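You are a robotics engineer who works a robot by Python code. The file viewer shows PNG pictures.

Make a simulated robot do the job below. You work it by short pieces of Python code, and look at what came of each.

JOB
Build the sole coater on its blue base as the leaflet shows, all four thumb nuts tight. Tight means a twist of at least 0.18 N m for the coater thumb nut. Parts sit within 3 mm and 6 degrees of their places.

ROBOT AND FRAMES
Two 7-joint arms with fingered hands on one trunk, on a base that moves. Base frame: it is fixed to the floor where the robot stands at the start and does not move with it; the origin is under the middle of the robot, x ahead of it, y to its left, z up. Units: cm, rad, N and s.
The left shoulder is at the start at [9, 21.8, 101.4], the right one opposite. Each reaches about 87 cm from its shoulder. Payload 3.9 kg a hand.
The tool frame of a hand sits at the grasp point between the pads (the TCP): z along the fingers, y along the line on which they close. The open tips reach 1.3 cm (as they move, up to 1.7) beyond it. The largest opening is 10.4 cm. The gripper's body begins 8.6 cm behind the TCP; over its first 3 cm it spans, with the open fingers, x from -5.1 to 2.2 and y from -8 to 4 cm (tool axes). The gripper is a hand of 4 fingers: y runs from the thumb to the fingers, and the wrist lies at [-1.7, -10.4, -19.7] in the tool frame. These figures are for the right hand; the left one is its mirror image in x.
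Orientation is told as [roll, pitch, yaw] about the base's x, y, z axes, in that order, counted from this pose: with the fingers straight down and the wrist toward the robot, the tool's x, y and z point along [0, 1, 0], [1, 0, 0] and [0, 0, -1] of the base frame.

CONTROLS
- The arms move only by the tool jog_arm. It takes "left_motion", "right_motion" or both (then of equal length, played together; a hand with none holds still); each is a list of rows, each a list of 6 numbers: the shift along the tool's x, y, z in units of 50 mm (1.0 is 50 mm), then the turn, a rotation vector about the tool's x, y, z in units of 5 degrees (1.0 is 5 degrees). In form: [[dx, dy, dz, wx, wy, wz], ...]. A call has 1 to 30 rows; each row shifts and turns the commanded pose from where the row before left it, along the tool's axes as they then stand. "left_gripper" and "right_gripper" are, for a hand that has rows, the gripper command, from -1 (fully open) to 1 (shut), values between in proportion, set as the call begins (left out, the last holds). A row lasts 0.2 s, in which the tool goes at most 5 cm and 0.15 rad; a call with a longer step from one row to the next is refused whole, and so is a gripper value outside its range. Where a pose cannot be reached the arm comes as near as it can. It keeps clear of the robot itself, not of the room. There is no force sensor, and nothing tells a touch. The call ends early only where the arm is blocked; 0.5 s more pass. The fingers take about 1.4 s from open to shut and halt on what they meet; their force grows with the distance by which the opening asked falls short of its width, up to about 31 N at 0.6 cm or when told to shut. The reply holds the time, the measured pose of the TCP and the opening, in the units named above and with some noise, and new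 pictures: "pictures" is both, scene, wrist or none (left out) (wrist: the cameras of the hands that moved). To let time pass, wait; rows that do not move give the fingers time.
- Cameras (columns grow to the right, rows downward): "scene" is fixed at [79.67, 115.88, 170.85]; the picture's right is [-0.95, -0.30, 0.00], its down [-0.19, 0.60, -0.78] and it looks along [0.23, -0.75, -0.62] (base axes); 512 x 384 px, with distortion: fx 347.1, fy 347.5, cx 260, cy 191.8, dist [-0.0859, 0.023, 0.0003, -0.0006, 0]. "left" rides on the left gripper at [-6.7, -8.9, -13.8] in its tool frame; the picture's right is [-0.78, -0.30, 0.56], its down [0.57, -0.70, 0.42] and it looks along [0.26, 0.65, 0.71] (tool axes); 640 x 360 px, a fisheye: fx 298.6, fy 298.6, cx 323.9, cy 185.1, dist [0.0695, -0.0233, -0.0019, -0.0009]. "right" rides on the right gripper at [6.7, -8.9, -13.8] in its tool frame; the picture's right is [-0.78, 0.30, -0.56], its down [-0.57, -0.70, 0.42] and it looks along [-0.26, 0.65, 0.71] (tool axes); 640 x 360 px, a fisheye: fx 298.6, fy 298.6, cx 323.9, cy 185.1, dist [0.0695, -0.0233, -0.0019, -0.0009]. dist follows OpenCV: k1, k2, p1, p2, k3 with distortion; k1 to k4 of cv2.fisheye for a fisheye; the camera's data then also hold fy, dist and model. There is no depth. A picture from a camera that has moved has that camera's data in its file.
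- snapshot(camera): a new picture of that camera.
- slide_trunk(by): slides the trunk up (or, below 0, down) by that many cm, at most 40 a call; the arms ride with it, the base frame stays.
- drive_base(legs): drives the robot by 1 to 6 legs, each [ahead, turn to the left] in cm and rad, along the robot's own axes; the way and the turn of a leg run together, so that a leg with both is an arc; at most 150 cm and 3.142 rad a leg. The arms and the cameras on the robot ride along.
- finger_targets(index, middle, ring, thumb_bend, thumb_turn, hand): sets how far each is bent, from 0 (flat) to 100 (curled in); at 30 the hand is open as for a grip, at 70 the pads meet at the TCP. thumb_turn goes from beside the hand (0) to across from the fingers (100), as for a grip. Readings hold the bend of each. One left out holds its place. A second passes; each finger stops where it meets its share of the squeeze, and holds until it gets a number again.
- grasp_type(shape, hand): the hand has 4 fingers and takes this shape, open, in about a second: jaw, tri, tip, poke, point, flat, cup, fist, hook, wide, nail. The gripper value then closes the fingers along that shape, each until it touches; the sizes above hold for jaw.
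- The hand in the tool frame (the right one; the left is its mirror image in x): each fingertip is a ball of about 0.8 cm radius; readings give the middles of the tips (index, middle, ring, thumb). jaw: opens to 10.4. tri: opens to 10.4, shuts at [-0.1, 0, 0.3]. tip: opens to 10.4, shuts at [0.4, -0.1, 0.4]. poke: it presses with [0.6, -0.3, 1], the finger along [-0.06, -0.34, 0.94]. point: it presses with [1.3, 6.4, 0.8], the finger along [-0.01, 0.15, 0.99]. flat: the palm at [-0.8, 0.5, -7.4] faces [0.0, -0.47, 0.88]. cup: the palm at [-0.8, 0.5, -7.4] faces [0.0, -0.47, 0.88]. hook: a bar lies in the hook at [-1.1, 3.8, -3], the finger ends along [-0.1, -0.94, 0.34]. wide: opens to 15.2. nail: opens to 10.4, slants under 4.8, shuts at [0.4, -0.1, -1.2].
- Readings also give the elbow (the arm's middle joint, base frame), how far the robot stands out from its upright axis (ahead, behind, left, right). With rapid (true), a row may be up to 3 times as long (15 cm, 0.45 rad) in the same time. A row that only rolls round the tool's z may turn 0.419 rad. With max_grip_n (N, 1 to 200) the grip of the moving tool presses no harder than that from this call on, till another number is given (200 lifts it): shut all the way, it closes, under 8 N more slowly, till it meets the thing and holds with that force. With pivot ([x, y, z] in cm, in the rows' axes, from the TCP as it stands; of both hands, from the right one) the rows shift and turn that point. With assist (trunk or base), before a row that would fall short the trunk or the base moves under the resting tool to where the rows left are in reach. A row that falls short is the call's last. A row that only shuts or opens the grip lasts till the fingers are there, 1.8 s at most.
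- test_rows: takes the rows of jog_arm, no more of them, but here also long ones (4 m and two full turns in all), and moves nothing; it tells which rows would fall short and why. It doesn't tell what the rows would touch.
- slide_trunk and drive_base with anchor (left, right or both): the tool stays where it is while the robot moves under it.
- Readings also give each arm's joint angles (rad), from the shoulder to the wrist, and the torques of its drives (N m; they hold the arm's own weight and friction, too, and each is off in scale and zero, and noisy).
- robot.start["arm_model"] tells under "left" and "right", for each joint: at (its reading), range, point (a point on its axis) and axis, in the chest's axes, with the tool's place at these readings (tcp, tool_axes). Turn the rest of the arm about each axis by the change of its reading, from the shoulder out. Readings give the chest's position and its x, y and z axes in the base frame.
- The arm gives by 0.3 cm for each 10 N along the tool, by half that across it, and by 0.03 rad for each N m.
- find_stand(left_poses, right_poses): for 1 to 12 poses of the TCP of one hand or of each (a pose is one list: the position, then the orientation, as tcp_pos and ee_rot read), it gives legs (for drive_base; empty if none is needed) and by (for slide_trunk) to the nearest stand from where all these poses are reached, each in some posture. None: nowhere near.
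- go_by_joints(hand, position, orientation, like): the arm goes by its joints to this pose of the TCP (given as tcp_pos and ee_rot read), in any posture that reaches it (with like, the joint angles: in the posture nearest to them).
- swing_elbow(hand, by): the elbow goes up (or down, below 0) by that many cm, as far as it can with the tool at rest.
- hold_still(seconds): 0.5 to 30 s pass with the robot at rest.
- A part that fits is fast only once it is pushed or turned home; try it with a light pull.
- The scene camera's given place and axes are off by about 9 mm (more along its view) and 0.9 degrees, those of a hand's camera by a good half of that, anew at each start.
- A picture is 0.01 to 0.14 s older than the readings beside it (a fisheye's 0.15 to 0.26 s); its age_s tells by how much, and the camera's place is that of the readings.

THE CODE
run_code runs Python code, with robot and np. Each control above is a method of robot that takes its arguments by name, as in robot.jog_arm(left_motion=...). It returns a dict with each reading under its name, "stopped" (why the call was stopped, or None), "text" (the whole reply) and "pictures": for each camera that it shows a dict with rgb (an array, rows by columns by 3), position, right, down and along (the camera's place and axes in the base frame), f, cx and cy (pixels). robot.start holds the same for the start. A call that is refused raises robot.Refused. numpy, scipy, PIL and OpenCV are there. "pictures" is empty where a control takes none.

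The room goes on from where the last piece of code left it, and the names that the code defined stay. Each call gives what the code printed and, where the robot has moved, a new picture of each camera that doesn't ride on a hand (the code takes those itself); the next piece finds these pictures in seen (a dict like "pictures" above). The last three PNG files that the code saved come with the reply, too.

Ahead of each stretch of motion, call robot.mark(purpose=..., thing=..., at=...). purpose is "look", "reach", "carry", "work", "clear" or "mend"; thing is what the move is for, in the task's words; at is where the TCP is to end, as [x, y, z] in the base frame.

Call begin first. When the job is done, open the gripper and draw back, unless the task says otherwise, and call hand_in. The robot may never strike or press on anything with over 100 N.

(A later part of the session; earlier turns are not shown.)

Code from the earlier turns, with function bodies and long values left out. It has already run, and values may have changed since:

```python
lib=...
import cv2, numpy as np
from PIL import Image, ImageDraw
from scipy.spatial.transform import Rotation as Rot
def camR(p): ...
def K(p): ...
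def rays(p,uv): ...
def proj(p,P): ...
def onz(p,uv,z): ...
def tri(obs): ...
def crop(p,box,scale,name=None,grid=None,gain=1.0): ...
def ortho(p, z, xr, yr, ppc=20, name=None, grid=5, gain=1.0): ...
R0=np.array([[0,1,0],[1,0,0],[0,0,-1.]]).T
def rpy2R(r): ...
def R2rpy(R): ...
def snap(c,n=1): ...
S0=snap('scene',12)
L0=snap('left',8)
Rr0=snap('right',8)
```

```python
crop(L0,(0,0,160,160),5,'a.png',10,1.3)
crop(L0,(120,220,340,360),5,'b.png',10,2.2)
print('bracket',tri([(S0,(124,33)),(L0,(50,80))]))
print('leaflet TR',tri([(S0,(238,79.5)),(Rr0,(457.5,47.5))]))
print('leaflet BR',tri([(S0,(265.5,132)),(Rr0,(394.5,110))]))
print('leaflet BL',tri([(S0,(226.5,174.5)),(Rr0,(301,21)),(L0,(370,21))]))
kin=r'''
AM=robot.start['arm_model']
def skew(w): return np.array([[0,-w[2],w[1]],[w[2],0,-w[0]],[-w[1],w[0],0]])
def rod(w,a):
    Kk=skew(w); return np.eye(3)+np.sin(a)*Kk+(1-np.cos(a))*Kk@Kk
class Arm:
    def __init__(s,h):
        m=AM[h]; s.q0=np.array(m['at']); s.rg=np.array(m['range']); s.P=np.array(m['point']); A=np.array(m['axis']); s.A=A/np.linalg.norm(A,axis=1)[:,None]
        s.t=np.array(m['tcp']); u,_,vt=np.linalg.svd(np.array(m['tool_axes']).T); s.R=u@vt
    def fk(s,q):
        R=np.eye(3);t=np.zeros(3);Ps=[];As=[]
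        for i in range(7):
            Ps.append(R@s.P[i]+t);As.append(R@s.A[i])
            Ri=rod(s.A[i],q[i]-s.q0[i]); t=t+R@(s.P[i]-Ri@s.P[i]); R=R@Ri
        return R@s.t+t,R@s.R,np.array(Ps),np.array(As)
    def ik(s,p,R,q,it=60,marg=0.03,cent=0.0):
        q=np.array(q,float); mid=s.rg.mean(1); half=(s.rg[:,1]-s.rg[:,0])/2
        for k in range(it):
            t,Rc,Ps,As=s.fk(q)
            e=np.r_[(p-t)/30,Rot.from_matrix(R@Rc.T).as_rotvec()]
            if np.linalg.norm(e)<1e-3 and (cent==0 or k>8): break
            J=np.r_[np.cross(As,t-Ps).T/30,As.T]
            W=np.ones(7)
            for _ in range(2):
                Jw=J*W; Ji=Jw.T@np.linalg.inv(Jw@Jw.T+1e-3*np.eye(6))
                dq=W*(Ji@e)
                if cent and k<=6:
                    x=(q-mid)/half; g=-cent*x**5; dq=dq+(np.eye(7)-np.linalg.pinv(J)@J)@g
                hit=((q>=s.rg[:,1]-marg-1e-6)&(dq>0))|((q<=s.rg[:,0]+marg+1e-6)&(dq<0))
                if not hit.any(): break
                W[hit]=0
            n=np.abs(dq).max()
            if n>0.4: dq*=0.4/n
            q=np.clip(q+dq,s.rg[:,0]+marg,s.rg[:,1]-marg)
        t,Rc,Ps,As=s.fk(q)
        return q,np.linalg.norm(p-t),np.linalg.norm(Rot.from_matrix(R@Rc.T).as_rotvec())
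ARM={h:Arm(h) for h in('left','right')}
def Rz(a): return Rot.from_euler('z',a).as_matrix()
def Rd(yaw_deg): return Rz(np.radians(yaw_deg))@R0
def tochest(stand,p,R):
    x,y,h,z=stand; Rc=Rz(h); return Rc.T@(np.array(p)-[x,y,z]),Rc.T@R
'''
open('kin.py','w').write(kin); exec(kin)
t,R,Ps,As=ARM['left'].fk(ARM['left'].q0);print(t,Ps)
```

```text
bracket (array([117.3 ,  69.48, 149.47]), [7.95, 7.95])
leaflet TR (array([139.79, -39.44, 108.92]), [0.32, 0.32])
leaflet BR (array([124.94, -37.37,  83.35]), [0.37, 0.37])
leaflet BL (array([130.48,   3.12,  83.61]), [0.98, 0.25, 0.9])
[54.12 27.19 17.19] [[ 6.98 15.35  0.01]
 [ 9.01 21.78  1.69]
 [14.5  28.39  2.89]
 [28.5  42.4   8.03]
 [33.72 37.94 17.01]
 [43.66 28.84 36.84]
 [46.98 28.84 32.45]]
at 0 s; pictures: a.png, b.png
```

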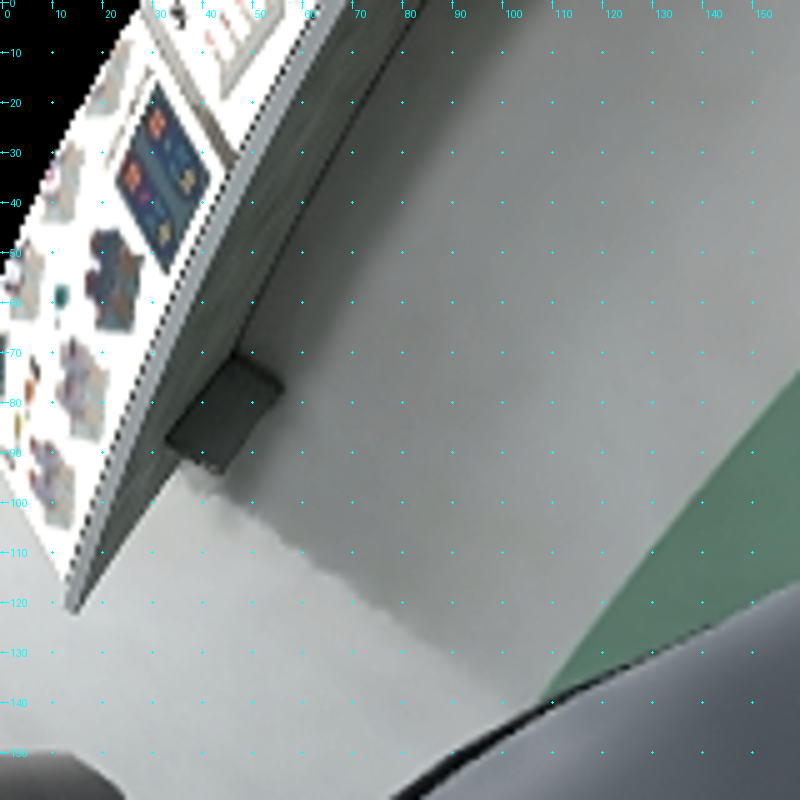

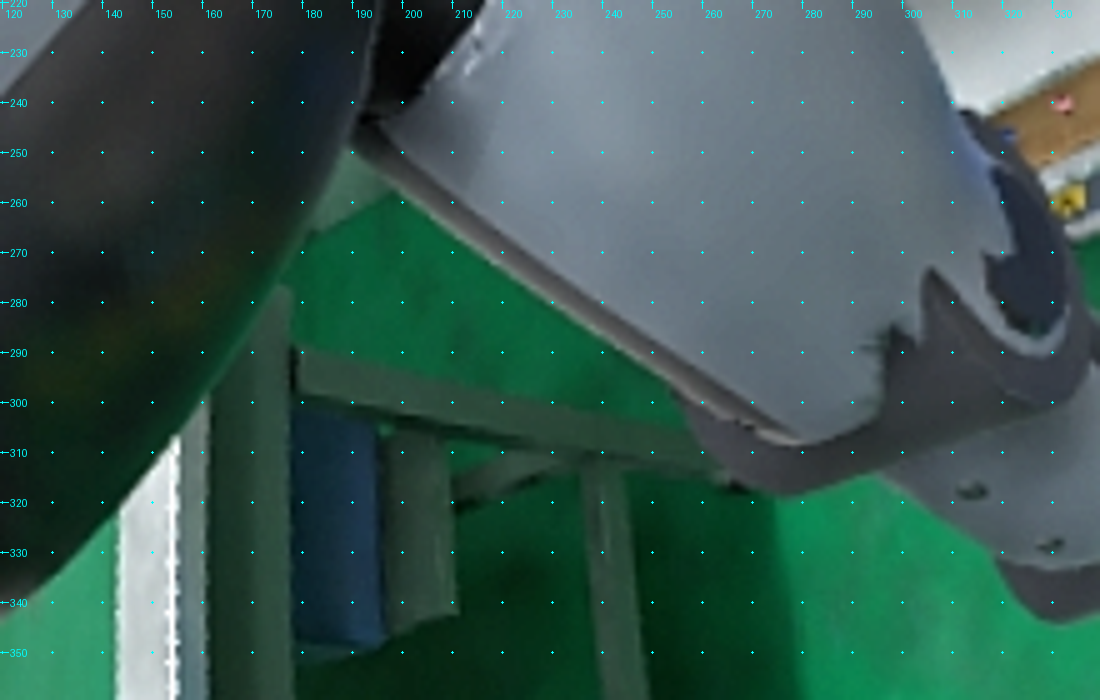

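```python
# wall shelf front edge from two planes
def plane(p,a,b):
    d=rays(p,[a,b]);n=np.cross(d[0],d[1]);n/=np.linalg.norm(n);return n,n@p['position']
n1,d1=plane(S0,(0,68),(215,0));n2,d2=plane(L0,(15,121),(67,0))
for y in(20,50,80):
    xz=np.linalg.solve([[n1[0],n1[2]],[n2[0],n2[2]]],[d1-n1[1]*y,d2-n2[1]*y]);print('shelf edge',y,xz)
print(onz(L0,(267,317),0),onz(L0,(155,305),83),onz(L0,(155,358),83))
import time
def yawrange(h,stand,p,step=15):
    a=ARM[h];ok={}
    # start from the natural yaw and continue both ways
    sh=np.array([stand[0],stand[1]])+Rz(stand[2])[:2,:2]@[9,21.8 if h=='left' else -21.8]
    y0=np.degrees(np.arctan2(p[1]-sh[1],p[0]-sh[0]));y0=round(y0/step)*step
    q,e,er=a.ik(*tochest(stand,p,Rd(y0)),a.q0,cent=.2)
    if e>.2 or er>.01: return None
    out=[]
    for sg in(-1,1):
        qq=q;y=y0
        while abs(y-y0)<270:
            q2,e,er=a.ik(*tochest(stand,p,Rd(y+sg*step)),qq,it=25,cent=.2)
            if e>.2 or er>.01 or np.abs(q2-qq).max()>1.0: break
            qq=q2;y+=sg*step
        out.append(y)
    return out
pts={'nearstud':(106,5,97),'farstud':(120,-3,97),'tray':(112,2,86),'steel':(146,62,86),'plate':(146,32,85),'nut':(120,65,84),'white':(119,27,86)}
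t0=time.time()
for st in[(76,57,-7),(73,59,-30),(73,59,-52),(74,59,-70)]:
  for z in(100,112,124):
    for h in('left','right'):
        stand=(st[0],st[1],np.radians(st[2]),z)
        print(st,z,h,{k:yawrange(h,stand,v) for k,v in pts.items()})
print(time.time()-t0)
```

```text
shelf edge 20 [128.48 152.6 ]
shelf edge 50 [133.52 152.65]
shelf edge 80 [138.55 152.7 ]
[107.03 133.59   0.  ] [ 90.32 110.94  83.  ] [ 72.17 112.48  83.  ]
(76, 57, -7) 100 left {'nearstud': None, 'farstud': None, 'tray': None, 'steel': [-105, 90], 'plate': [-45, -15], 'nut': None, 'white': [-150, 60]}
(76, 57, -7) 100 right {'nearstud': [-315, -45], 'farstud': [-150, -30], 'tray': [-315, -30], 'steel': None, 'plate': [-90, 0], 'nut': [-225, 60], 'white': [-285, 15]}
(76, 57, -7) 112 left {'nearstud': None, 'farstud': None, 'tray': None, 'steel': [-105, 90], 'plate': [-45, -15], 'nut': [-270, 60], 'white': [-150, 45]}
(76, 57, -7) 112 right {'nearstud': None, 'farstud': [-180, -30], 'tray': [-315, -30], 'steel': None, 'plate': [-90, 0], 'nut': [-225, 60], 'white': [-285, 15]}
(76, 57, -7) 124 left {'nearstud': None, 'farstud': None, 'tray': None, 'steel': [-90, 75], 'plate': None, 'nut': [-270, 90], 'white': [-135, 30]}
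(76, 57, -7) 124 right {'nearstud': [-315, -30], 'farstud': [-210, -30], 'tray': [-315, -30], 'steel': None, 'plate': [-75, 0], 'nut': [-225, 60], 'white': [-285, 15]}
(73, 59, -30) 100 left {'nearstud': [-105, -30], 'farstud': None, 'tray': [-75, -45], 'steel': [-135, 120], 'plate': [-90, 30], 'nut': None, 'white': [-195, 90]}
(73, 59, -30) 100 right {'nearstud': [-165, -30], 'farstud': [-120, -30], 'tray': [-180, -30], 'steel': None, 'plate': None, 'nut': [-75, 45], 'white': [-285, 0]}
(73, 59, -30) 112 left {'nearstud': [-120, -15], 'farstud': None, 'tray': [-75, -60], 'steel': [-135, 135], 'plate': [-90, 30], 'nut': None, 'white': [-210, 90]}
(73, 59, -30) 112 right {'nearstud': [-315, -30], 'farstud': [-120, -30], 'tray': [-195, -30], 'steel': None, 'plate': None, 'nut': [-60, 45], 'white': [-285, 15]}
(73, 59, -30) 124 left {'nearstud': [-120, -30], 'farstud': None, 'tray': None, 'steel': [-120, 105], 'plate': [-60, 15], 'nut': None, 'white': [-180, 75]}
(73, 59, -30) 124 right {'nearstud': [-315, -15], 'farstud': [-120, -30], 'tray': [-165, -30], 'steel': None, 'plate': None, 'nut': [-30, 45], 'white': [-180, 15]}
(73, 59, -52) 100 left {'nearstud': [-165, 15], 'farstud': [-75, -45], 'tray': [-135, 15], 'steel': [-210, 120], 'plate': [-120, 75], 'nut': None, 'white': [-270, 75]}
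(73, 59, -52) 100 right {'nearstud': [-150, -30], 'farstud': None, 'tray': [-135, -30], 'steel': None, 'plate': None, 'nut': [-30, 30], 'white': [-120, 0]}
(73, 59, -52) 112 left {'nearstud': [-165, 30], 'farstud': [-90, -30], 'tray': [-135, 0], 'steel': [-210, 105], 'plate': [-120, 75], 'nut': None, 'white': [-285, 45]}
(73, 59, -52) 112 right {'nearstud': [-165, -30], 'farstud': None, 'tray': [-120, -30], 'steel': None, 'plate': None, 'nut': [15, 30], 'white': [-120, 0]}
(73, 59, -52) 124 left {'nearstud': [-165, 15], 'farstud': [-90, -30], 'tray': [-120, -15], 'steel': [-210, 150], 'plate': [-105, 60], 'nut': [-270, 90], 'white': [-285, 45]}
(73, 59, -52) 124 right {'nearstud': [-165, -30], 'farstud': None, 'tray': [-105, -30], 'steel': None, 'plate': None, 'nut': None, 'white': [-105, 0]}
(74, 59, -70) 100 left {'nearstud': [-195, 45], 'farstud': [-135, 0], 'tray': [-180, 45], 'steel': [-150, 60], 'plate': [-150, 105], 'nut': None, 'white': [-285, 45]}
(74, 59, -70) 100 right {'nearstud': [-120, -30], 'farstud': None, 'tray': None, 'steel': None, 'plate': None, 'nut': [0, 15], 'white': [-90, -15]}
(74, 59, -70) 112 left {'nearstud': [-225, 75], 'farstud': [-135, 15], 'tray': [-180, 45], 'steel': [-210, 180], 'plate': [-165, 120], 'nut': None, 'white': [-285, 30]}
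(74, 59, -70) 112 right {'nearstud': [-135, -30], 'farstud': None, 'tray': None, 'steel': None, 'plate': None, 'nut': None, 'white': [-75, -15]}
(74, 59, -70) 124 left {'nearstud': [-225, 75], 'farstud': [-135, 15], 'tray': [-165, 30], 'steel': [-210, 180], 'plate': [-135, 90], 'nut': [15, 90], 'white': [-300, 45]}
(74, 59, -70) 124 right {'nearstud': [-135, -30], 'farstud': None, 'tray': None, 'steel': None, 'plate': None, 'nut': None, 'white': [-60, -15]}
12.442498683929443
at 0 s; pictures: none, as the robot has not moved
```

```python
from scipy.optimize import minimize
def best(h,stand,p,yaw,seeds):
    a=ARM[h];pc,Rc=tochest(stand,p,Rd(yaw));bst=(-9,None)
    for s0 in seeds:
        q,e,er=a.ik(pc,Rc,s0,it=60,cent=.3)
        if e>.2 or er>.01: continue
        for k in range(3): q,e,er=a.ik(pc,Rc,q,it=30,cent=.6)
        if e>.2 or er>.01: continue
        m=np.minimum(q-a.rg[:,0],a.rg[:,1]-q).min()
        if m>bst[0]: bst=(m,q)
    return bst
seeds=[ARM['left'].q0,np.array([.8,.8,-.3,1.2,1.0,-1.0,.5]),np.array([.3,1.4,0,1.5,1.2,-1.2,0]),np.array([.3,1.4,-1,1.8,1.2,-1.2,0])]
need={'far-27':((120,-3,95),-27),'far-117':((120,-3,97),-117),'far30':((120,-3,97),30),'far-150':((120,-3,97),-150),'near-27':((106,5,88),-27),'tray':((112,2,86),-117),'plateR':((109,-4,89),-117),'hi':((114,2,106),-27),
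'steel':((146,62,86),0),'plate':((146,32,85),0),'blk':((146,48,86),-90),'blk2':((125,43,86),-90),'nut':((120,65,84),0),'nut-60':((120,65,84),-60),'white':((119,27,86),37),'tray0':((130,62,85),0)}
t0=time.time()
print(list(need))
for hd in(-55,-70,-85):
  for z in(108,118,128):
    stand=(71,60,np.radians(hd),z)
    print(hd,z,np.array([best('left',stand,p,y,seeds)[0] for p,y in need.values()]))
print(time.time()-t0)
ortho(S0,8,(-25,35),(-35,35),12,'a.png',5,1.8)
```

```text
['far-27', 'far-117', 'far30', 'far-150', 'near-27', 'tray', 'plateR', 'hi', 'steel', 'plate', 'blk', 'blk2', 'nut', 'nut-60', 'white', 'tray0']
-55 108 [ 0.33 -9.   -9.   -9.    0.52  0.88  0.49  0.5   0.53  0.65  0.79  0.21 -9.   -9.    0.19  0.03]
-55 118 [ 0.33 -9.   -9.   -9.    0.51  0.77 -9.    0.55  0.64  0.73  0.9   0.3  -9.   -9.    0.13  0.15]
-55 128 [-9.   -9.   -9.   -9.    0.59  0.38 -9.    0.58  0.83  0.88  0.97  0.48  0.22  0.2   0.17  0.39]
-70 108 [ 0.55  0.69 -9.   -9.    0.47  0.92  0.87  0.46  0.45  0.76  0.58  0.11 -9.   -9.    0.12  0.13]
-70 118 [ 0.61  0.81 -9.   -9.    0.44  1.05  1.    0.51  0.62  0.86  0.7   0.21 -9.   -9.    0.07  0.09]
-70 128 [ 0.73  0.65 -9.   -9.    0.48  1.06  0.87  0.53  0.77  0.93  0.86  0.4   0.05  0.18  0.19  0.34]
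-85 108 [ 0.53  0.72  0.17  0.34  0.41  0.78  0.92  0.36  0.41  0.49  0.41  0.08  0.04 -9.    0.14  0.21]
-85 118 [0.6  0.85 0.25 0.47 0.42 0.87 1.02 0.45 0.63 0.65 0.53 0.18 0.18 0.07 0.07 0.1 ]
-85 128 [ 0.68  0.98  0.27 -9.    0.44  1.06  1.2   0.51  0.61  0.89  0.67  0.37  0.1   0.03  0.22  0.16]
14.471416711807251
at 0 s; pictures: a.png
```

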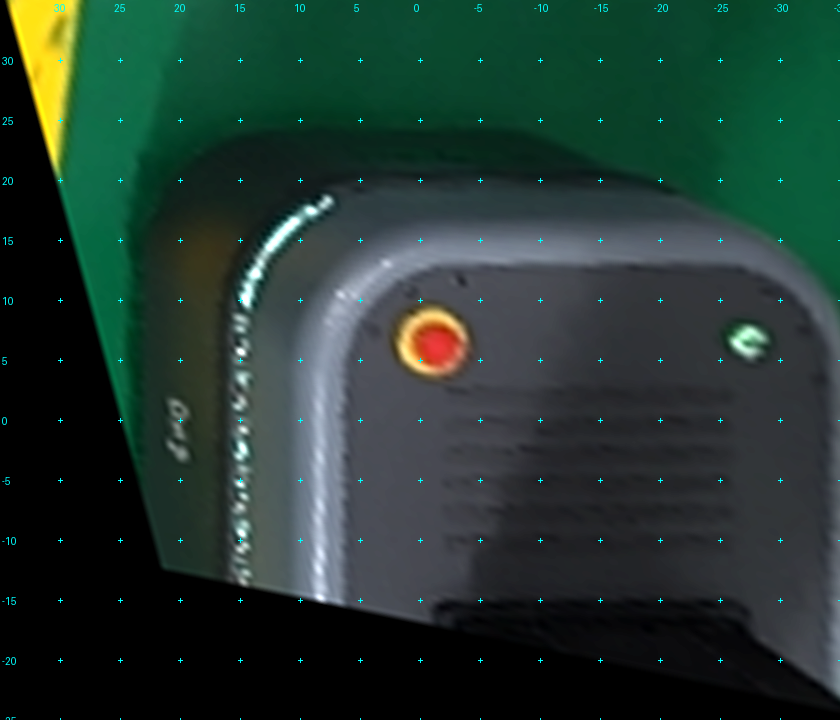

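```python
from multiprocessing import Pool
P_={'far':(120,-3,96),'near':(106,5,96),'mid':(112,2,87),'steel':(146,62,86),'orange':(139,62,86),'plate':(146,32,85),'blk':(146,48,86),'blk2':(125,43,86),'nut':(120,65,84),'cap':(120,54,84),'white':(119,27,86),'tray0':(130,62,85)}
yaws=list(range(-210,121,30))
seeds=[ARM['left'].q0,np.array([.3,1.4,-1,1.8,1.2,-1.2,0])]
t0=time.time()
for hd,z in((-72,128),(-82,128),(-82,138)):
    stand=(71.5,59.5,np.radians(hd),z);print(hd,z,yaws)
    for k,p in P_.items():
        o=[]
        for y in yaws:
            m,q=best('left',stand,p,y,seeds)
            o.append('   --   ' if q is None else '%.2f(%d) '%(m,1+np.argmin(np.minimum(q-ARM['left'].rg[:,0],ARM['left'].rg[:,1]-q))))
        print('%7s'%k,''.join(o))
print(time.time()-t0)
```

```text
-72 128 [-210, -180, -150, -120, -90, -60, -30, 0, 30, 60, 90, 120]
    far    --      --      --   0.75(4) 1.13(6) 0.99(6) 0.70(6) 0.49(6)    --      --      --      --   
   near 0.23(6) 0.53(6) 0.83(6) 0.80(4) 0.68(4) 0.68(4) 0.45(6) 0.32(6) 0.22(7)    --      --      --   
    mid    --      --   0.77(4) 1.14(6) 1.08(4) 0.96(6) 0.64(6) 0.39(6) 0.37(4)    --      --      --   
  steel    --      --      --   0.44(6) 0.60(6) 0.75(6) 0.73(2) 0.67(2) 0.67(6) 0.39(7) 0.20(6)    --   
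 orange 0.13(7) 0.34(6) 0.38(6) 0.46(6) 0.65(2) 0.67(1) 0.52(2) 0.49(2) 0.55(2) 0.27(6) 0.09(6)    --   
  plate    --      --      --      --   1.06(4) 1.09(2) 1.06(1) 0.94(6) 0.59(6) 0.38(6)    --      --   
    blk    --      --      --   0.57(6) 0.78(1) 0.84(1) 0.83(1) 0.81(1) 0.74(7) 0.51(7) 0.25(7)    --   
   blk2 0.52(6) 0.63(6) 0.65(6) 0.53(4) 0.37(4) 0.28(4) 0.29(4) 0.30(4) 0.21(6) 0.03(6) 0.15(7) 0.41(7) 
    nut 0.32(7) 0.28(5) 0.23(1) 0.48(4) 0.33(2) 0.14(2) 0.08(1) 0.03(1) 0.12(1) 0.24(2) 0.13(4) 0.26(4) 
    cap 0.51(4) 0.42(5) 0.36(1) 0.39(4) 0.25(4) 0.15(4) 0.15(7) 0.17(1) 0.28(4) 0.03(6) 0.23(4) 0.38(4) 
  white 0.46(6) 0.62(6) 0.77(4) 0.58(4) 0.46(4) 0.41(4) 0.44(4) 0.29(6) 0.11(6)    --   0.23(7) 0.38(6) 
  tray0 0.36(7) 0.38(1) 0.39(1) 0.43(1) 0.54(2) 0.41(2) 0.30(2) 0.32(4) 0.39(4) 0.28(6) 0.03(6) 0.07(7) 
-82 128 [-210, -180, -150, -120, -90, -60, -30, 0, 30, 60, 90, 120]
    far    --      --      --   0.95(6) 1.11(4) 1.00(6) 0.68(6) 0.42(6) 0.31(6)    --      --      --   
   near 0.33(6) 0.57(6) 0.88(6) 0.65(4) 0.54(4) 0.53(4) 0.43(6) 0.30(6) 0.11(7)    --   0.12(6) 0.16(6) 
    mid    --   0.33(4) 0.83(6) 1.06(4) 0.91(4) 0.90(4) 0.60(6) 0.33(6) 0.16(6)    --      --      --   
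  steel    --      --      --   0.35(6) 0.78(1) 0.73(2) 0.67(2) 0.60(2) 0.65(2) 0.42(6) 0.14(6)    --   
 orange 0.08(7) 0.28(6) 0.29(6) 0.37(6) 0.70(2) 0.61(2) 0.44(2) 0.39(2) 0.44(2) 0.38(6) 0.03(6)    --   
  plate    --      --      --   0.37(4) 0.93(1) 0.92(1) 0.89(1) 0.95(1) 0.70(6) 0.47(6) 0.30(4)    --   
    blk    --      --      --   0.52(6) 0.67(6) 0.80(1) 0.73(2) 0.72(2) 0.56(6) 0.39(7) 0.27(6)    --   
   blk2 0.56(7) 0.49(6) 0.47(1) 0.53(2) 0.35(4) 0.24(4) 0.24(4) 0.30(4) 0.27(6) 0.03(6) 0.13(7) 0.36(7) 
    nut 0.10(7) 0.10(1) 0.59(2) 0.52(4) 0.39(4) 0.03(2)    --      --   0.03(1) 0.15(2) 0.13(4) 0.23(7) 
    cap 0.38(7) 0.23(1) 0.27(1) 0.39(4) 0.27(4) 0.15(2) 0.04(1) 0.07(1) 0.25(4) 0.20(2) 0.19(4) 0.33(4) 
  white 0.50(6) 0.65(6) 0.71(4) 0.52(4) 0.54(4) 0.39(4) 0.34(4) 0.34(6) 0.11(6)    --   0.25(7) 0.43(6) 
  tray0 0.18(1) 0.23(1) 0.29(1) 0.65(2) 0.61(2) 0.44(4) 0.17(2) 0.19(2) 0.26(2) 0.28(2) 0.03(6) 0.03(7) 
-82 138 [-210, -180, -150, -120, -90, -60, -30, 0, 30, 60, 90, 120]
    far    --      --      --   0.75(4) 1.14(4) 1.16(6) 0.83(6) 0.59(6)    --      --      --      --   
   near 0.36(6) 0.63(6) 0.97(6) 0.84(4) 0.75(4) 0.76(4) 0.49(6) 0.22(6) 0.19(6)    --   0.03(7)    --   
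    mid    --      --   0.50(4) 1.10(4) 1.21(4) 1.12(2) 0.81(6) 0.56(6)    --      --      --      --   
  steel    --      --      --      --   0.33(4) 0.79(1) 0.68(2) 0.60(2) 0.69(2) 0.67(6) 0.43(6)    --   
 orange    --   0.16(7) 0.38(6) 0.72(4) 0.78(1) 0.82(1) 0.45(2) 0.42(2) 0.48(2) 0.55(2) 0.31(6)    --   
  plate    --      --      --      --   0.53(4) 1.08(4) 0.97(1) 1.06(1) 0.80(6) 0.43(4)    --      --   
    blk    --      --      --      --   0.83(4) 0.85(1) 0.76(2) 0.75(2) 0.81(6) 0.60(7) 0.37(6)    --   
   blk2 0.57(7) 0.68(6) 0.60(1) 0.82(4) 0.53(1) 0.40(1) 0.38(1) 0.41(1) 0.47(6) 0.25(6) 0.14(7) 0.32(7) 
    nut 0.28(7) 0.22(1) 0.80(1) 0.77(1) 0.33(1) 0.11(2) 0.10(1) 0.04(1) 0.12(1) 0.23(2) 0.41(7) 0.32(7) 
    cap 0.53(1) 0.38(1) 0.38(1) 0.69(4) 0.33(2) 0.24(1) 0.12(1) 0.14(1) 0.31(1) 0.29(2) 0.33(7) 0.40(7) 
  white 0.55(6) 0.70(6) 0.97(4) 0.77(4) 0.75(4) 0.68(4) 0.66(4) 0.55(6) 0.32(6) 0.03(6) 0.19(7) 0.45(7) 
  tray0 0.21(7) 0.44(1) 0.44(1) 0.80(1) 0.80(1) 0.42(1) 0.24(2) 0.28(2) 0.39(1) 0.40(2) 0.31(6) 0.03(7) 
21.922128438949585
at 0 s; pictures: none, as the robot has not moved
```

```python
ST={'r':robot.start}
def show(r,h='left'):
    ST['r']=r
    print('t',r['time_s'],'stopped',r['stopped'],'| base',r['robot x, y, heading'],'chest',r['chest position'])
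    print(h,r[h+'_tcp_pos'],np.degrees(r[h+'_ee_rot']),'gap',r[h+'_finger_gap'],r[h+'_shape'],'q',r[h+'_joint angles'])
robot.mark(purpose='reach',thing='sole coater parts (drive round the stool to the bench)',at=[112,15,117])
r=robot.drive_base(legs=[[9.5,np.radians(68)]]);show(r)
L1=snap('left',3);R1=snap('right',3)
crop(L1,(0,0,640,360),2,'a.png',None,1.3);crop(R1,(0,0,640,360),2,'b.png',None,1.3)
```

```text
t 3.6 stopped None | base [7.55, 5.22, 1.159] chest [7.58, 5.14, 99.82]
left [4.02, 65.48, 116.84] [ 0.11  0.   66.69] gap 10.37 jaw q [1.424, 1.178, -0.353, 1.738, 1.344, -2.011, 0.712]
at 4 s; pictures: scene, a.png, b.png
```

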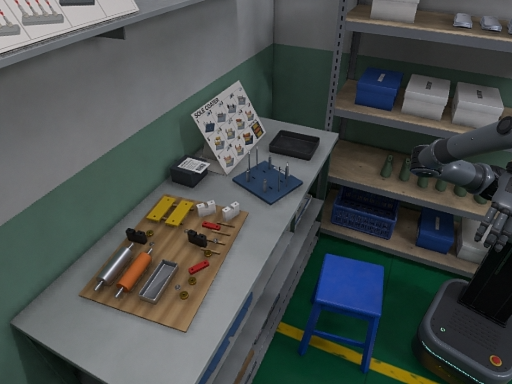

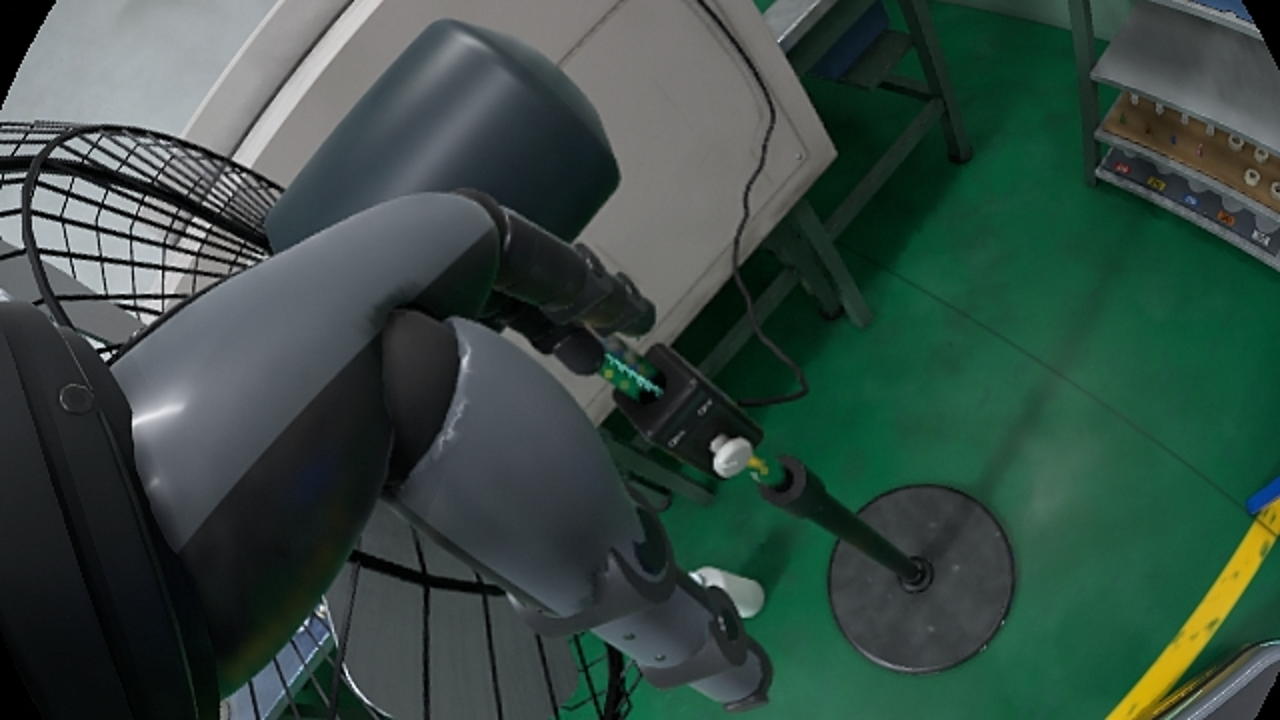

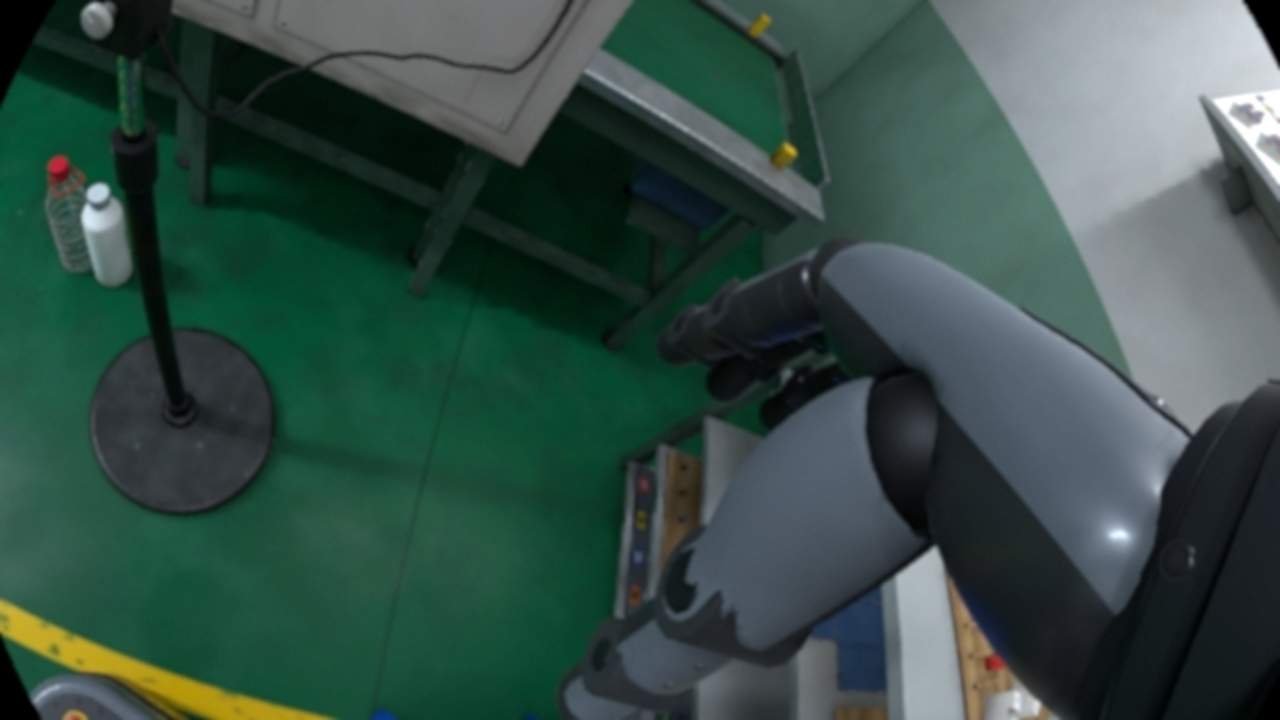

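```python
print(r['text'])
print('fan foot',tri([(L1,(458,288)),(R1,(89,205))]))
print('knob',tri([(L1,(367,228)),(R1,(48,10))]))
print('collar',tri([(L1,(393,239)),(R1,(67,70))]))
print('machine corner',tri([(L1,(418,77)),(R1,(261,83))]))
print('machine leg',tri([(L1,(432,162)),(R1,(209,146))]))
print('bottle',onz(R1,(57,140),0),onz(R1,(38,132),0))
ortho(R1,0,(-30,130),(0,160),6,'a.png',10,1.5)
ortho(L1,0,(-30,130),(0,160),6,'b.png',10,1.5)
print(L1['position'],R1['position'])
for nm,uv in dict(motor_a=(225,10),motor_b=(310,88),motor_c=(135,110),guard1=(15,85),guard2=(50,63),guard3=(140,95),guard4=(180,280),guard5=(250,296),guard6=(310,330)).items(): print(nm,rays(L1,uv))
```

```text
time_s: 3.6
left_tcp_pos: [4.02, 65.48, 116.84]
left_ee_rot: [0.002, 0.0, 1.164]
left_finger_gap: 10.37
left_shape: jaw
left_bend: [30.0, 30.0, 30.0, 30.0, 98.0]
left_fingertips: [[-1.14, 5.84, 0.32], [1.05, 6.03, 0.37], [3.56, 6.03, -0.01], [0.01, -5.93, 0.05]]
left_joint angles: [1.424, 1.178, -0.353, 1.738, 1.344, -2.011, 0.712]
left_joint torques: [14.24, 6.7, 5.55, -1.56, -0.73, 0.77, 0.0]
left_elbow: [-19.88, 48.14, 107.67]
right_tcp_pos: [41.96, 44.47, 113.33]
right_ee_rot: [0.0, 0.001, 1.165]
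right_finger_gap: 10.37
right_shape: jaw
right_bend: [30.0, 30.0, 30.0, 30.0, 98.0]
right_fingertips: [[1.16, 5.84, 0.27], [-1.11, 6.03, 0.43], [-3.47, 5.96, -0.04], [0.02, -5.98, 0.06]]
right_joint angles: [1.613, 1.218, -0.611, 1.639, -1.716, 1.89, -2.414]
right_joint torques: [11.85, 4.45, 6.63, -0.89, -0.16, -0.71, 0.09]
right_elbow: [56.59, 14.17, 111.27]
trunk travel left (down, up): [-45.0, 49.0]
robot x, y, heading: [7.55, 5.22, 1.159]
stands out: [61.9, 23.9, 50.5, 49.4]
chest position: [7.58, 5.14, 99.82]
chest axes: [[0.3949, 0.9187, -0.0002], [-0.9187, 0.3949, -0.0004], [-0.0003, 0.0003, 1.0]]
fan foot (array([ 6.55, 82.09,  6.59]), [0.33, 0.33])
knob (array([ 5.78, 76.94, 95.55]), [0.23, 0.23])
collar (array([ 6.68, 81.62, 78.34]), [0.37, 0.37])
machine corner (array([ 53.36, 114.25,  63.99]), [0.25, 0.25])
machine leg (array([ 51.76, 132.23,  -3.7 ]), [0.15, 0.15])
bottle [-19.93 108.86  -0.  ] [-30.78 109.92  -0.  ]
[  6.61  54.66 130.32] [ 32.21  38.95 127.16]
motor_a [[ 0.26  0.95 -0.17]]
motor_b [[ 0.24  0.82 -0.52]]
motor_c [[-0.15  0.98 -0.15]]
guard1 [[-0.27  0.94  0.21]]
guard2 [[-0.17  0.97  0.15]]
guard3 [[-0.1   0.99 -0.13]]
guard4 [[-0.49  0.73 -0.48]]
guard5 [[-0.41  0.62 -0.66]]
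guard6 [[-0.39  0.45 -0.8 ]]
at 4 s; pictures: a.png, b.png
```

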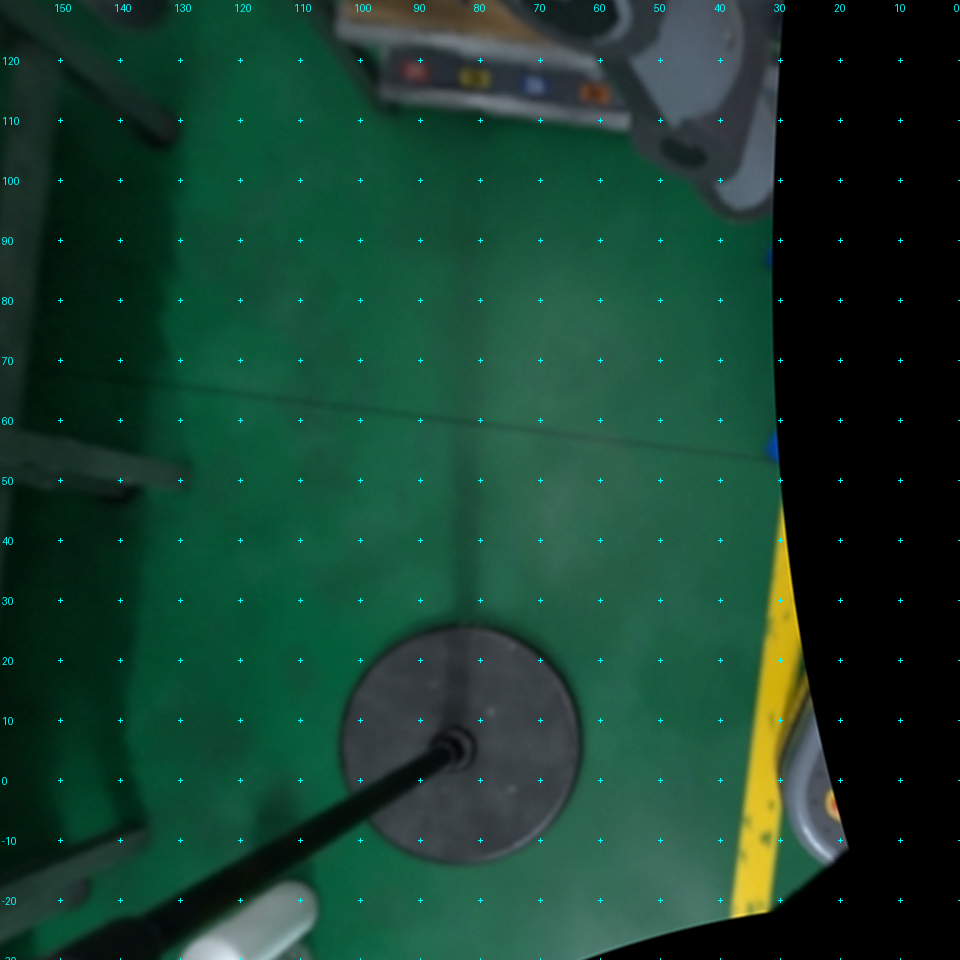

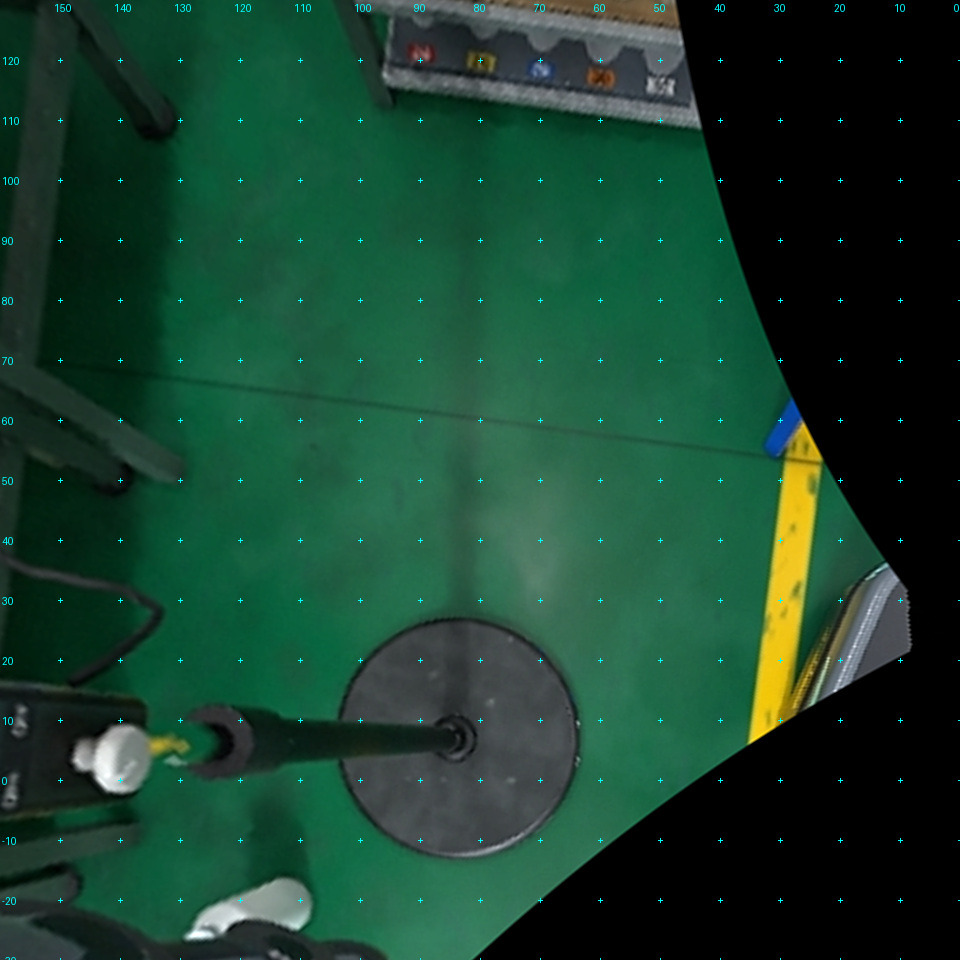

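```python
def pose(p,y): return list(p)+[0,0,float(np.radians(y))]
for lp in ([pose((120,-3,96),-27),pose((146,62,86),0),pose((112,2,87),-117),pose((120,65,84),-60)],[pose((112,2,90),0)],[pose((146,62,86),0)]):
    try: print(robot.find_stand(left_poses=lp))
    except Exception as e: print('err',e)
try: print(robot.find_stand(right_poses=[pose((120,-3,96),-27),pose((146,62,86),0)]))
except Exception as e: print('err',e)
L1=snap('left',8);R1=snap('right',8);S1=snap('scene',8)
crop(L1,(400,220,640,360),5,'a.png',10,2.0)
crop(R1,(0,140,280,360),4.5,'b.png',10,2.0)
crop(S1,(340,260,512,384),7,'c.png',10,2.2)
```

```text
{'stopped': None, 'text': 'legs: None\nby: None', 'legs': None, 'by': None, 'pictures': {}}
{'stopped': None, 'text': 'legs: None\nby: None', 'legs': None, 'by': None, 'pictures': {}}
{'stopped': None, 'text': 'legs: [[0.0, -0.426], [90.62, 0.0], [0.0, -1.145]]\nby: 0.0', 'legs': [[0.0, -0.426], [90.62, 0.0], [0.0, -1.145]], 'by': 0.0, 'pictures': {}}
{'stopped': None, 'text': 'legs: [[0.0, -0.426], [90.62, 0.0], [0.0, -0.621]]\nby: 10.0', 'legs': [[0.0, -0.426], [90.62, 0.0], [0.0, -0.621]], 'by': 10.0, 'pictures': {}}
at 4 s; pictures: scene, a.png, b.png, c.png
```

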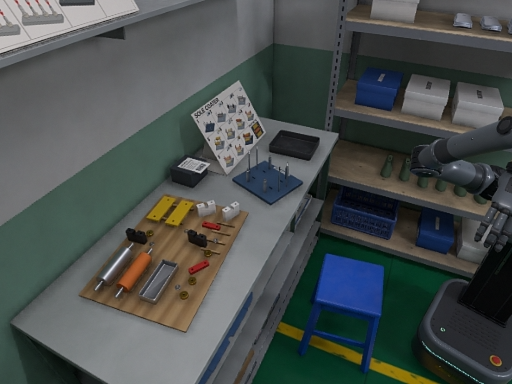

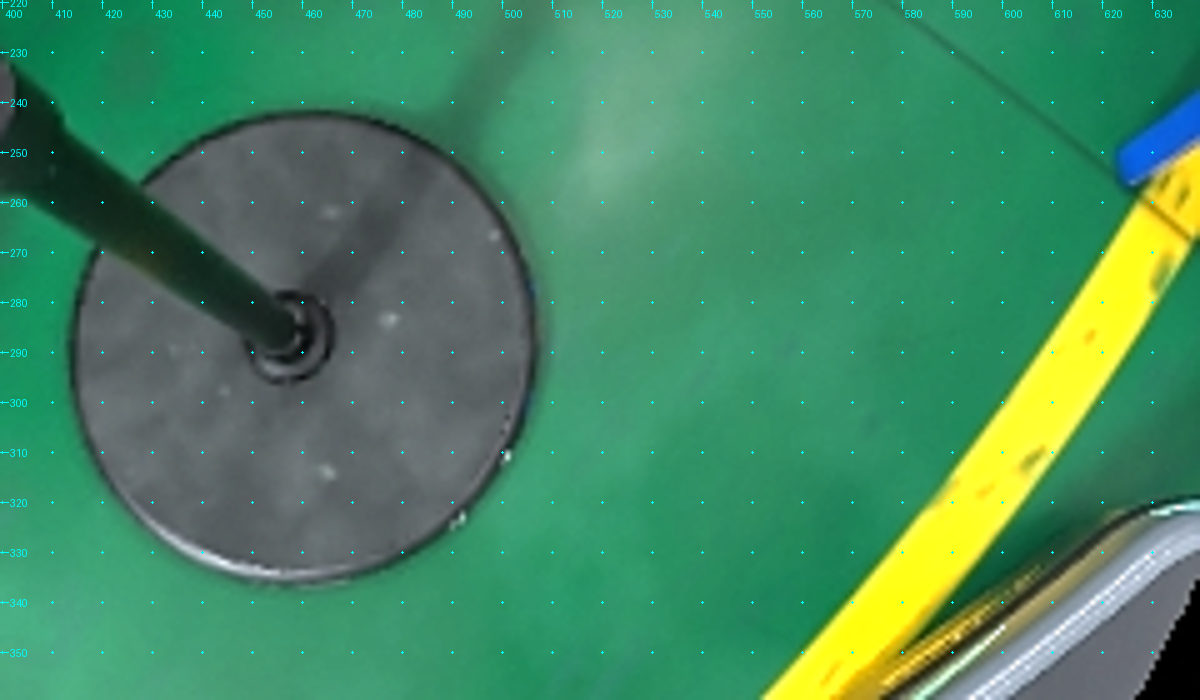

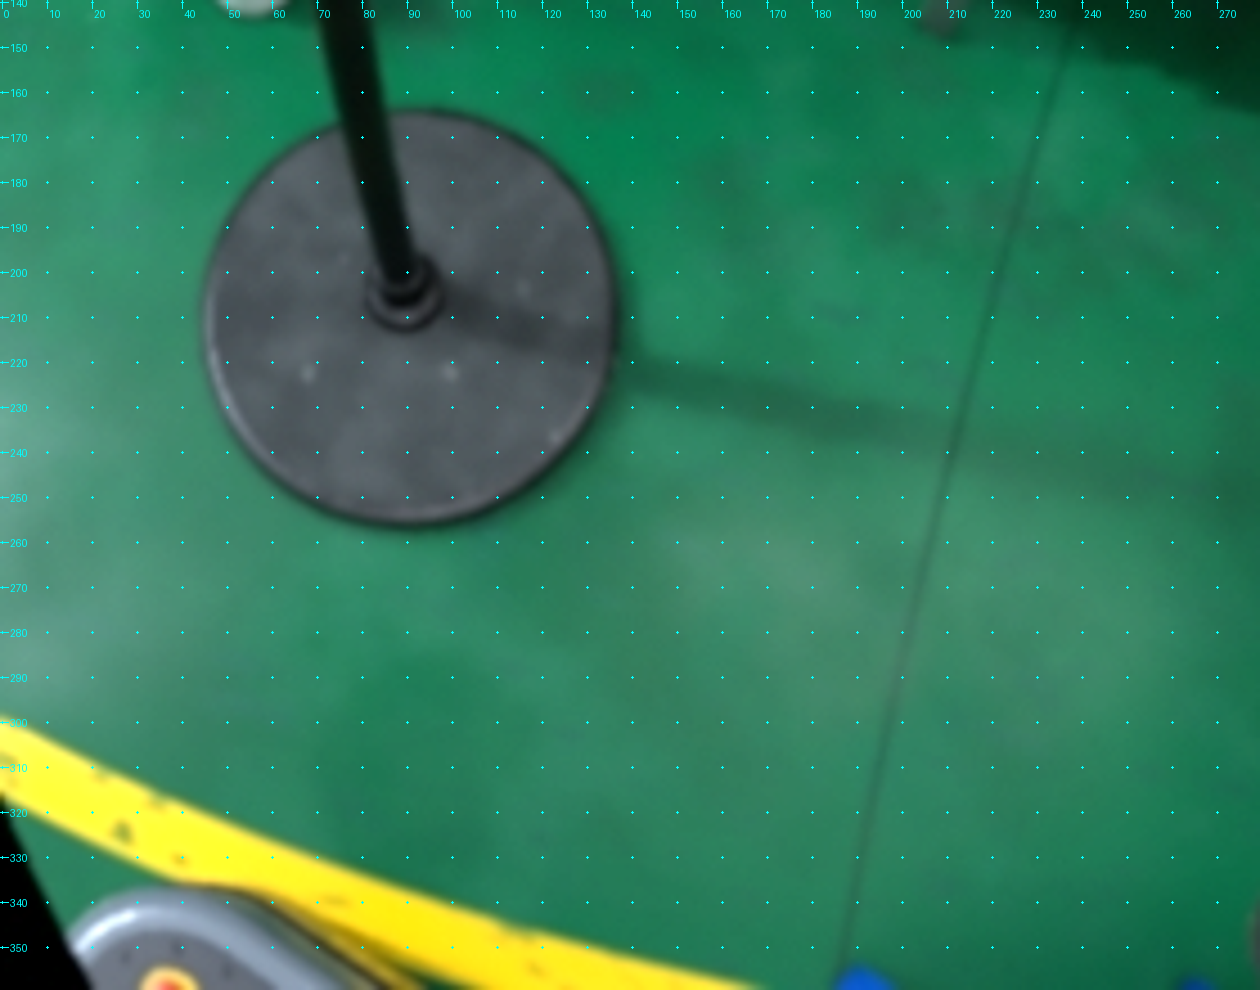

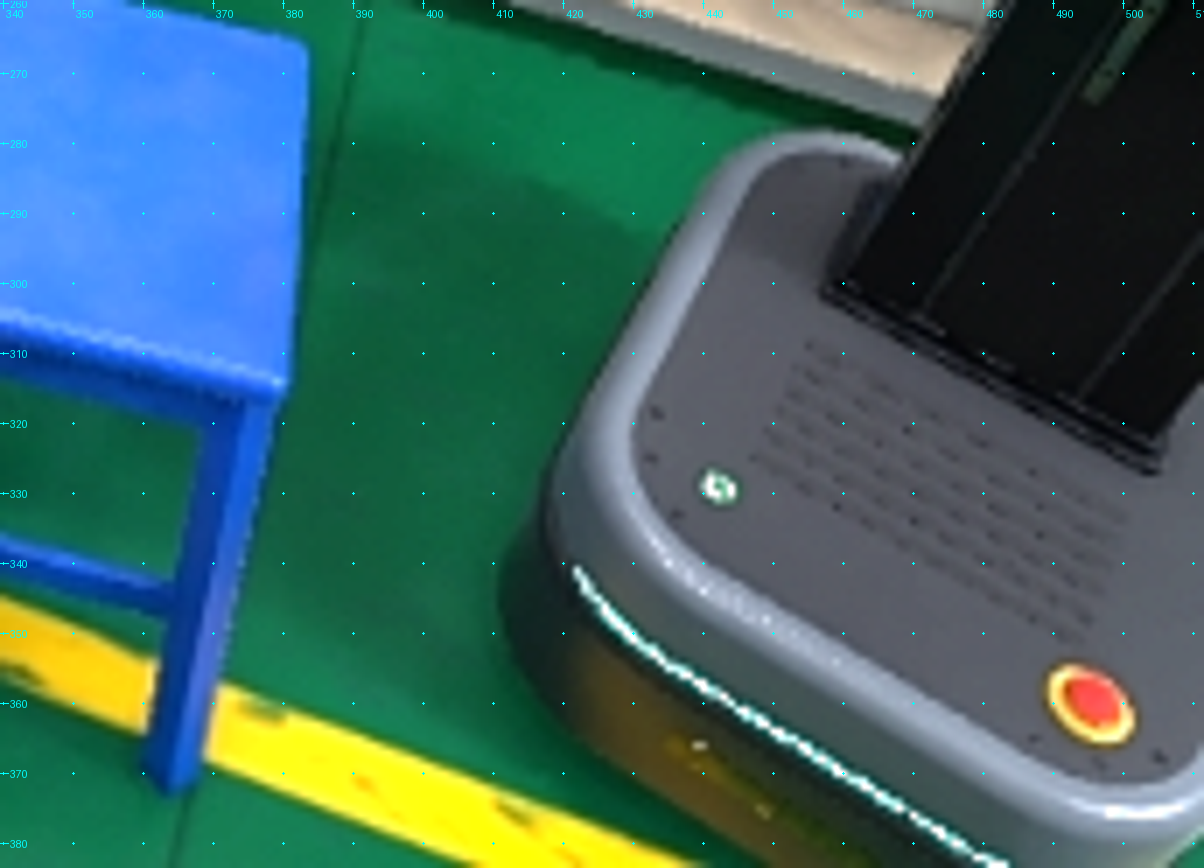

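```python
def inrobot(p,x,y,h):
    q=dict(p);Rr=Rz(-h);q['position']=Rr@(np.array(p['position'])-[x,y,0])
    for k in('right','down','along'): q[k]=Rr@np.array(p[k])
    return q
A=inrobot(S0,0,0,0);B=inrobot(S1,7.58,5.16,1.1645)
print('button',tri([(A,(463.5,330.5)),(B,(495.5,360))]),'logo',tri([(A,(457.5,289.5)),(B,(442,329))]))
ims=[ortho(A,26,(-30,32),(-32,32),10,None,5,2.2),ortho(B,26,(-30,32),(-32,32),10,None,5,2.2),ortho(A,7,(-30,32),(-32,32),10,None,5,2.5),ortho(B,7,(-30,32),(-32,32),10,None,5,2.5)]
W=Image.new('RGB',(1280,1240))
for i,im in enumerate(ims): W.paste(im,((i%2)*640,(i//2)*620))
W.save('a.png')
rim=[(507,287),(503,265),(490,249),(465,241.5),(440,248),(413,290),(420,318),(440,333),(460,336),(485,329),(501,312)]
def circ(P):
    A_=np.c_[2*P[:,0],2*P[:,1],np.ones(len(P))];s=np.linalg.lstsq(A_,(P[:,:2]**2).sum(1),rcond=None)[0];return s[:2],np.sqrt(s[2]+s[0]**2+s[1]**2)
c,rr=circ(onz(L1,rim,1));print(c,rr)
f=onz(L1,[(623,251.5),(625.5,256.5)],0);print(f,np.linalg.norm(f[:,:2]-c,axis=1)-rr)
print(circ(onz(R1,[(44.5,212),(55,181),(93,163.5),(125,178),(136.5,210),(124,242),(90,257),(57,243)],1)),onz(R1,(190,354),0))
print(onz(L0,[(478,321),(483,323.5),(486,321)],0),onz(S1,[(360.5,371),(364.5,373),(367.5,371.5)],0))
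```

```text
button (array([14.41, 11.77, 25.93]), [0.1, 0.1]) logo (array([ 14.49, -11.87,  25.77]), [0.11, 0.11])
[ 6.96 83.38] 20.20146386513444
[[55.14 32.33  0.  ]
 [53.92 30.41  0.  ]] [49.99 50.58]
(array([ 6.08, 82.82]), np.float64(19.951955434821308)) [54.8  32.46  0.  ]
[[55.8  31.3   0.  ]
 [53.88 30.03  0.  ]
 [54.13 28.5   0.  ]] [[55.07 30.53  0.  ]
 [53.09 30.98  0.  ]
 [51.74 29.83  0.  ]]
at 4 s; pictures: a.png
```

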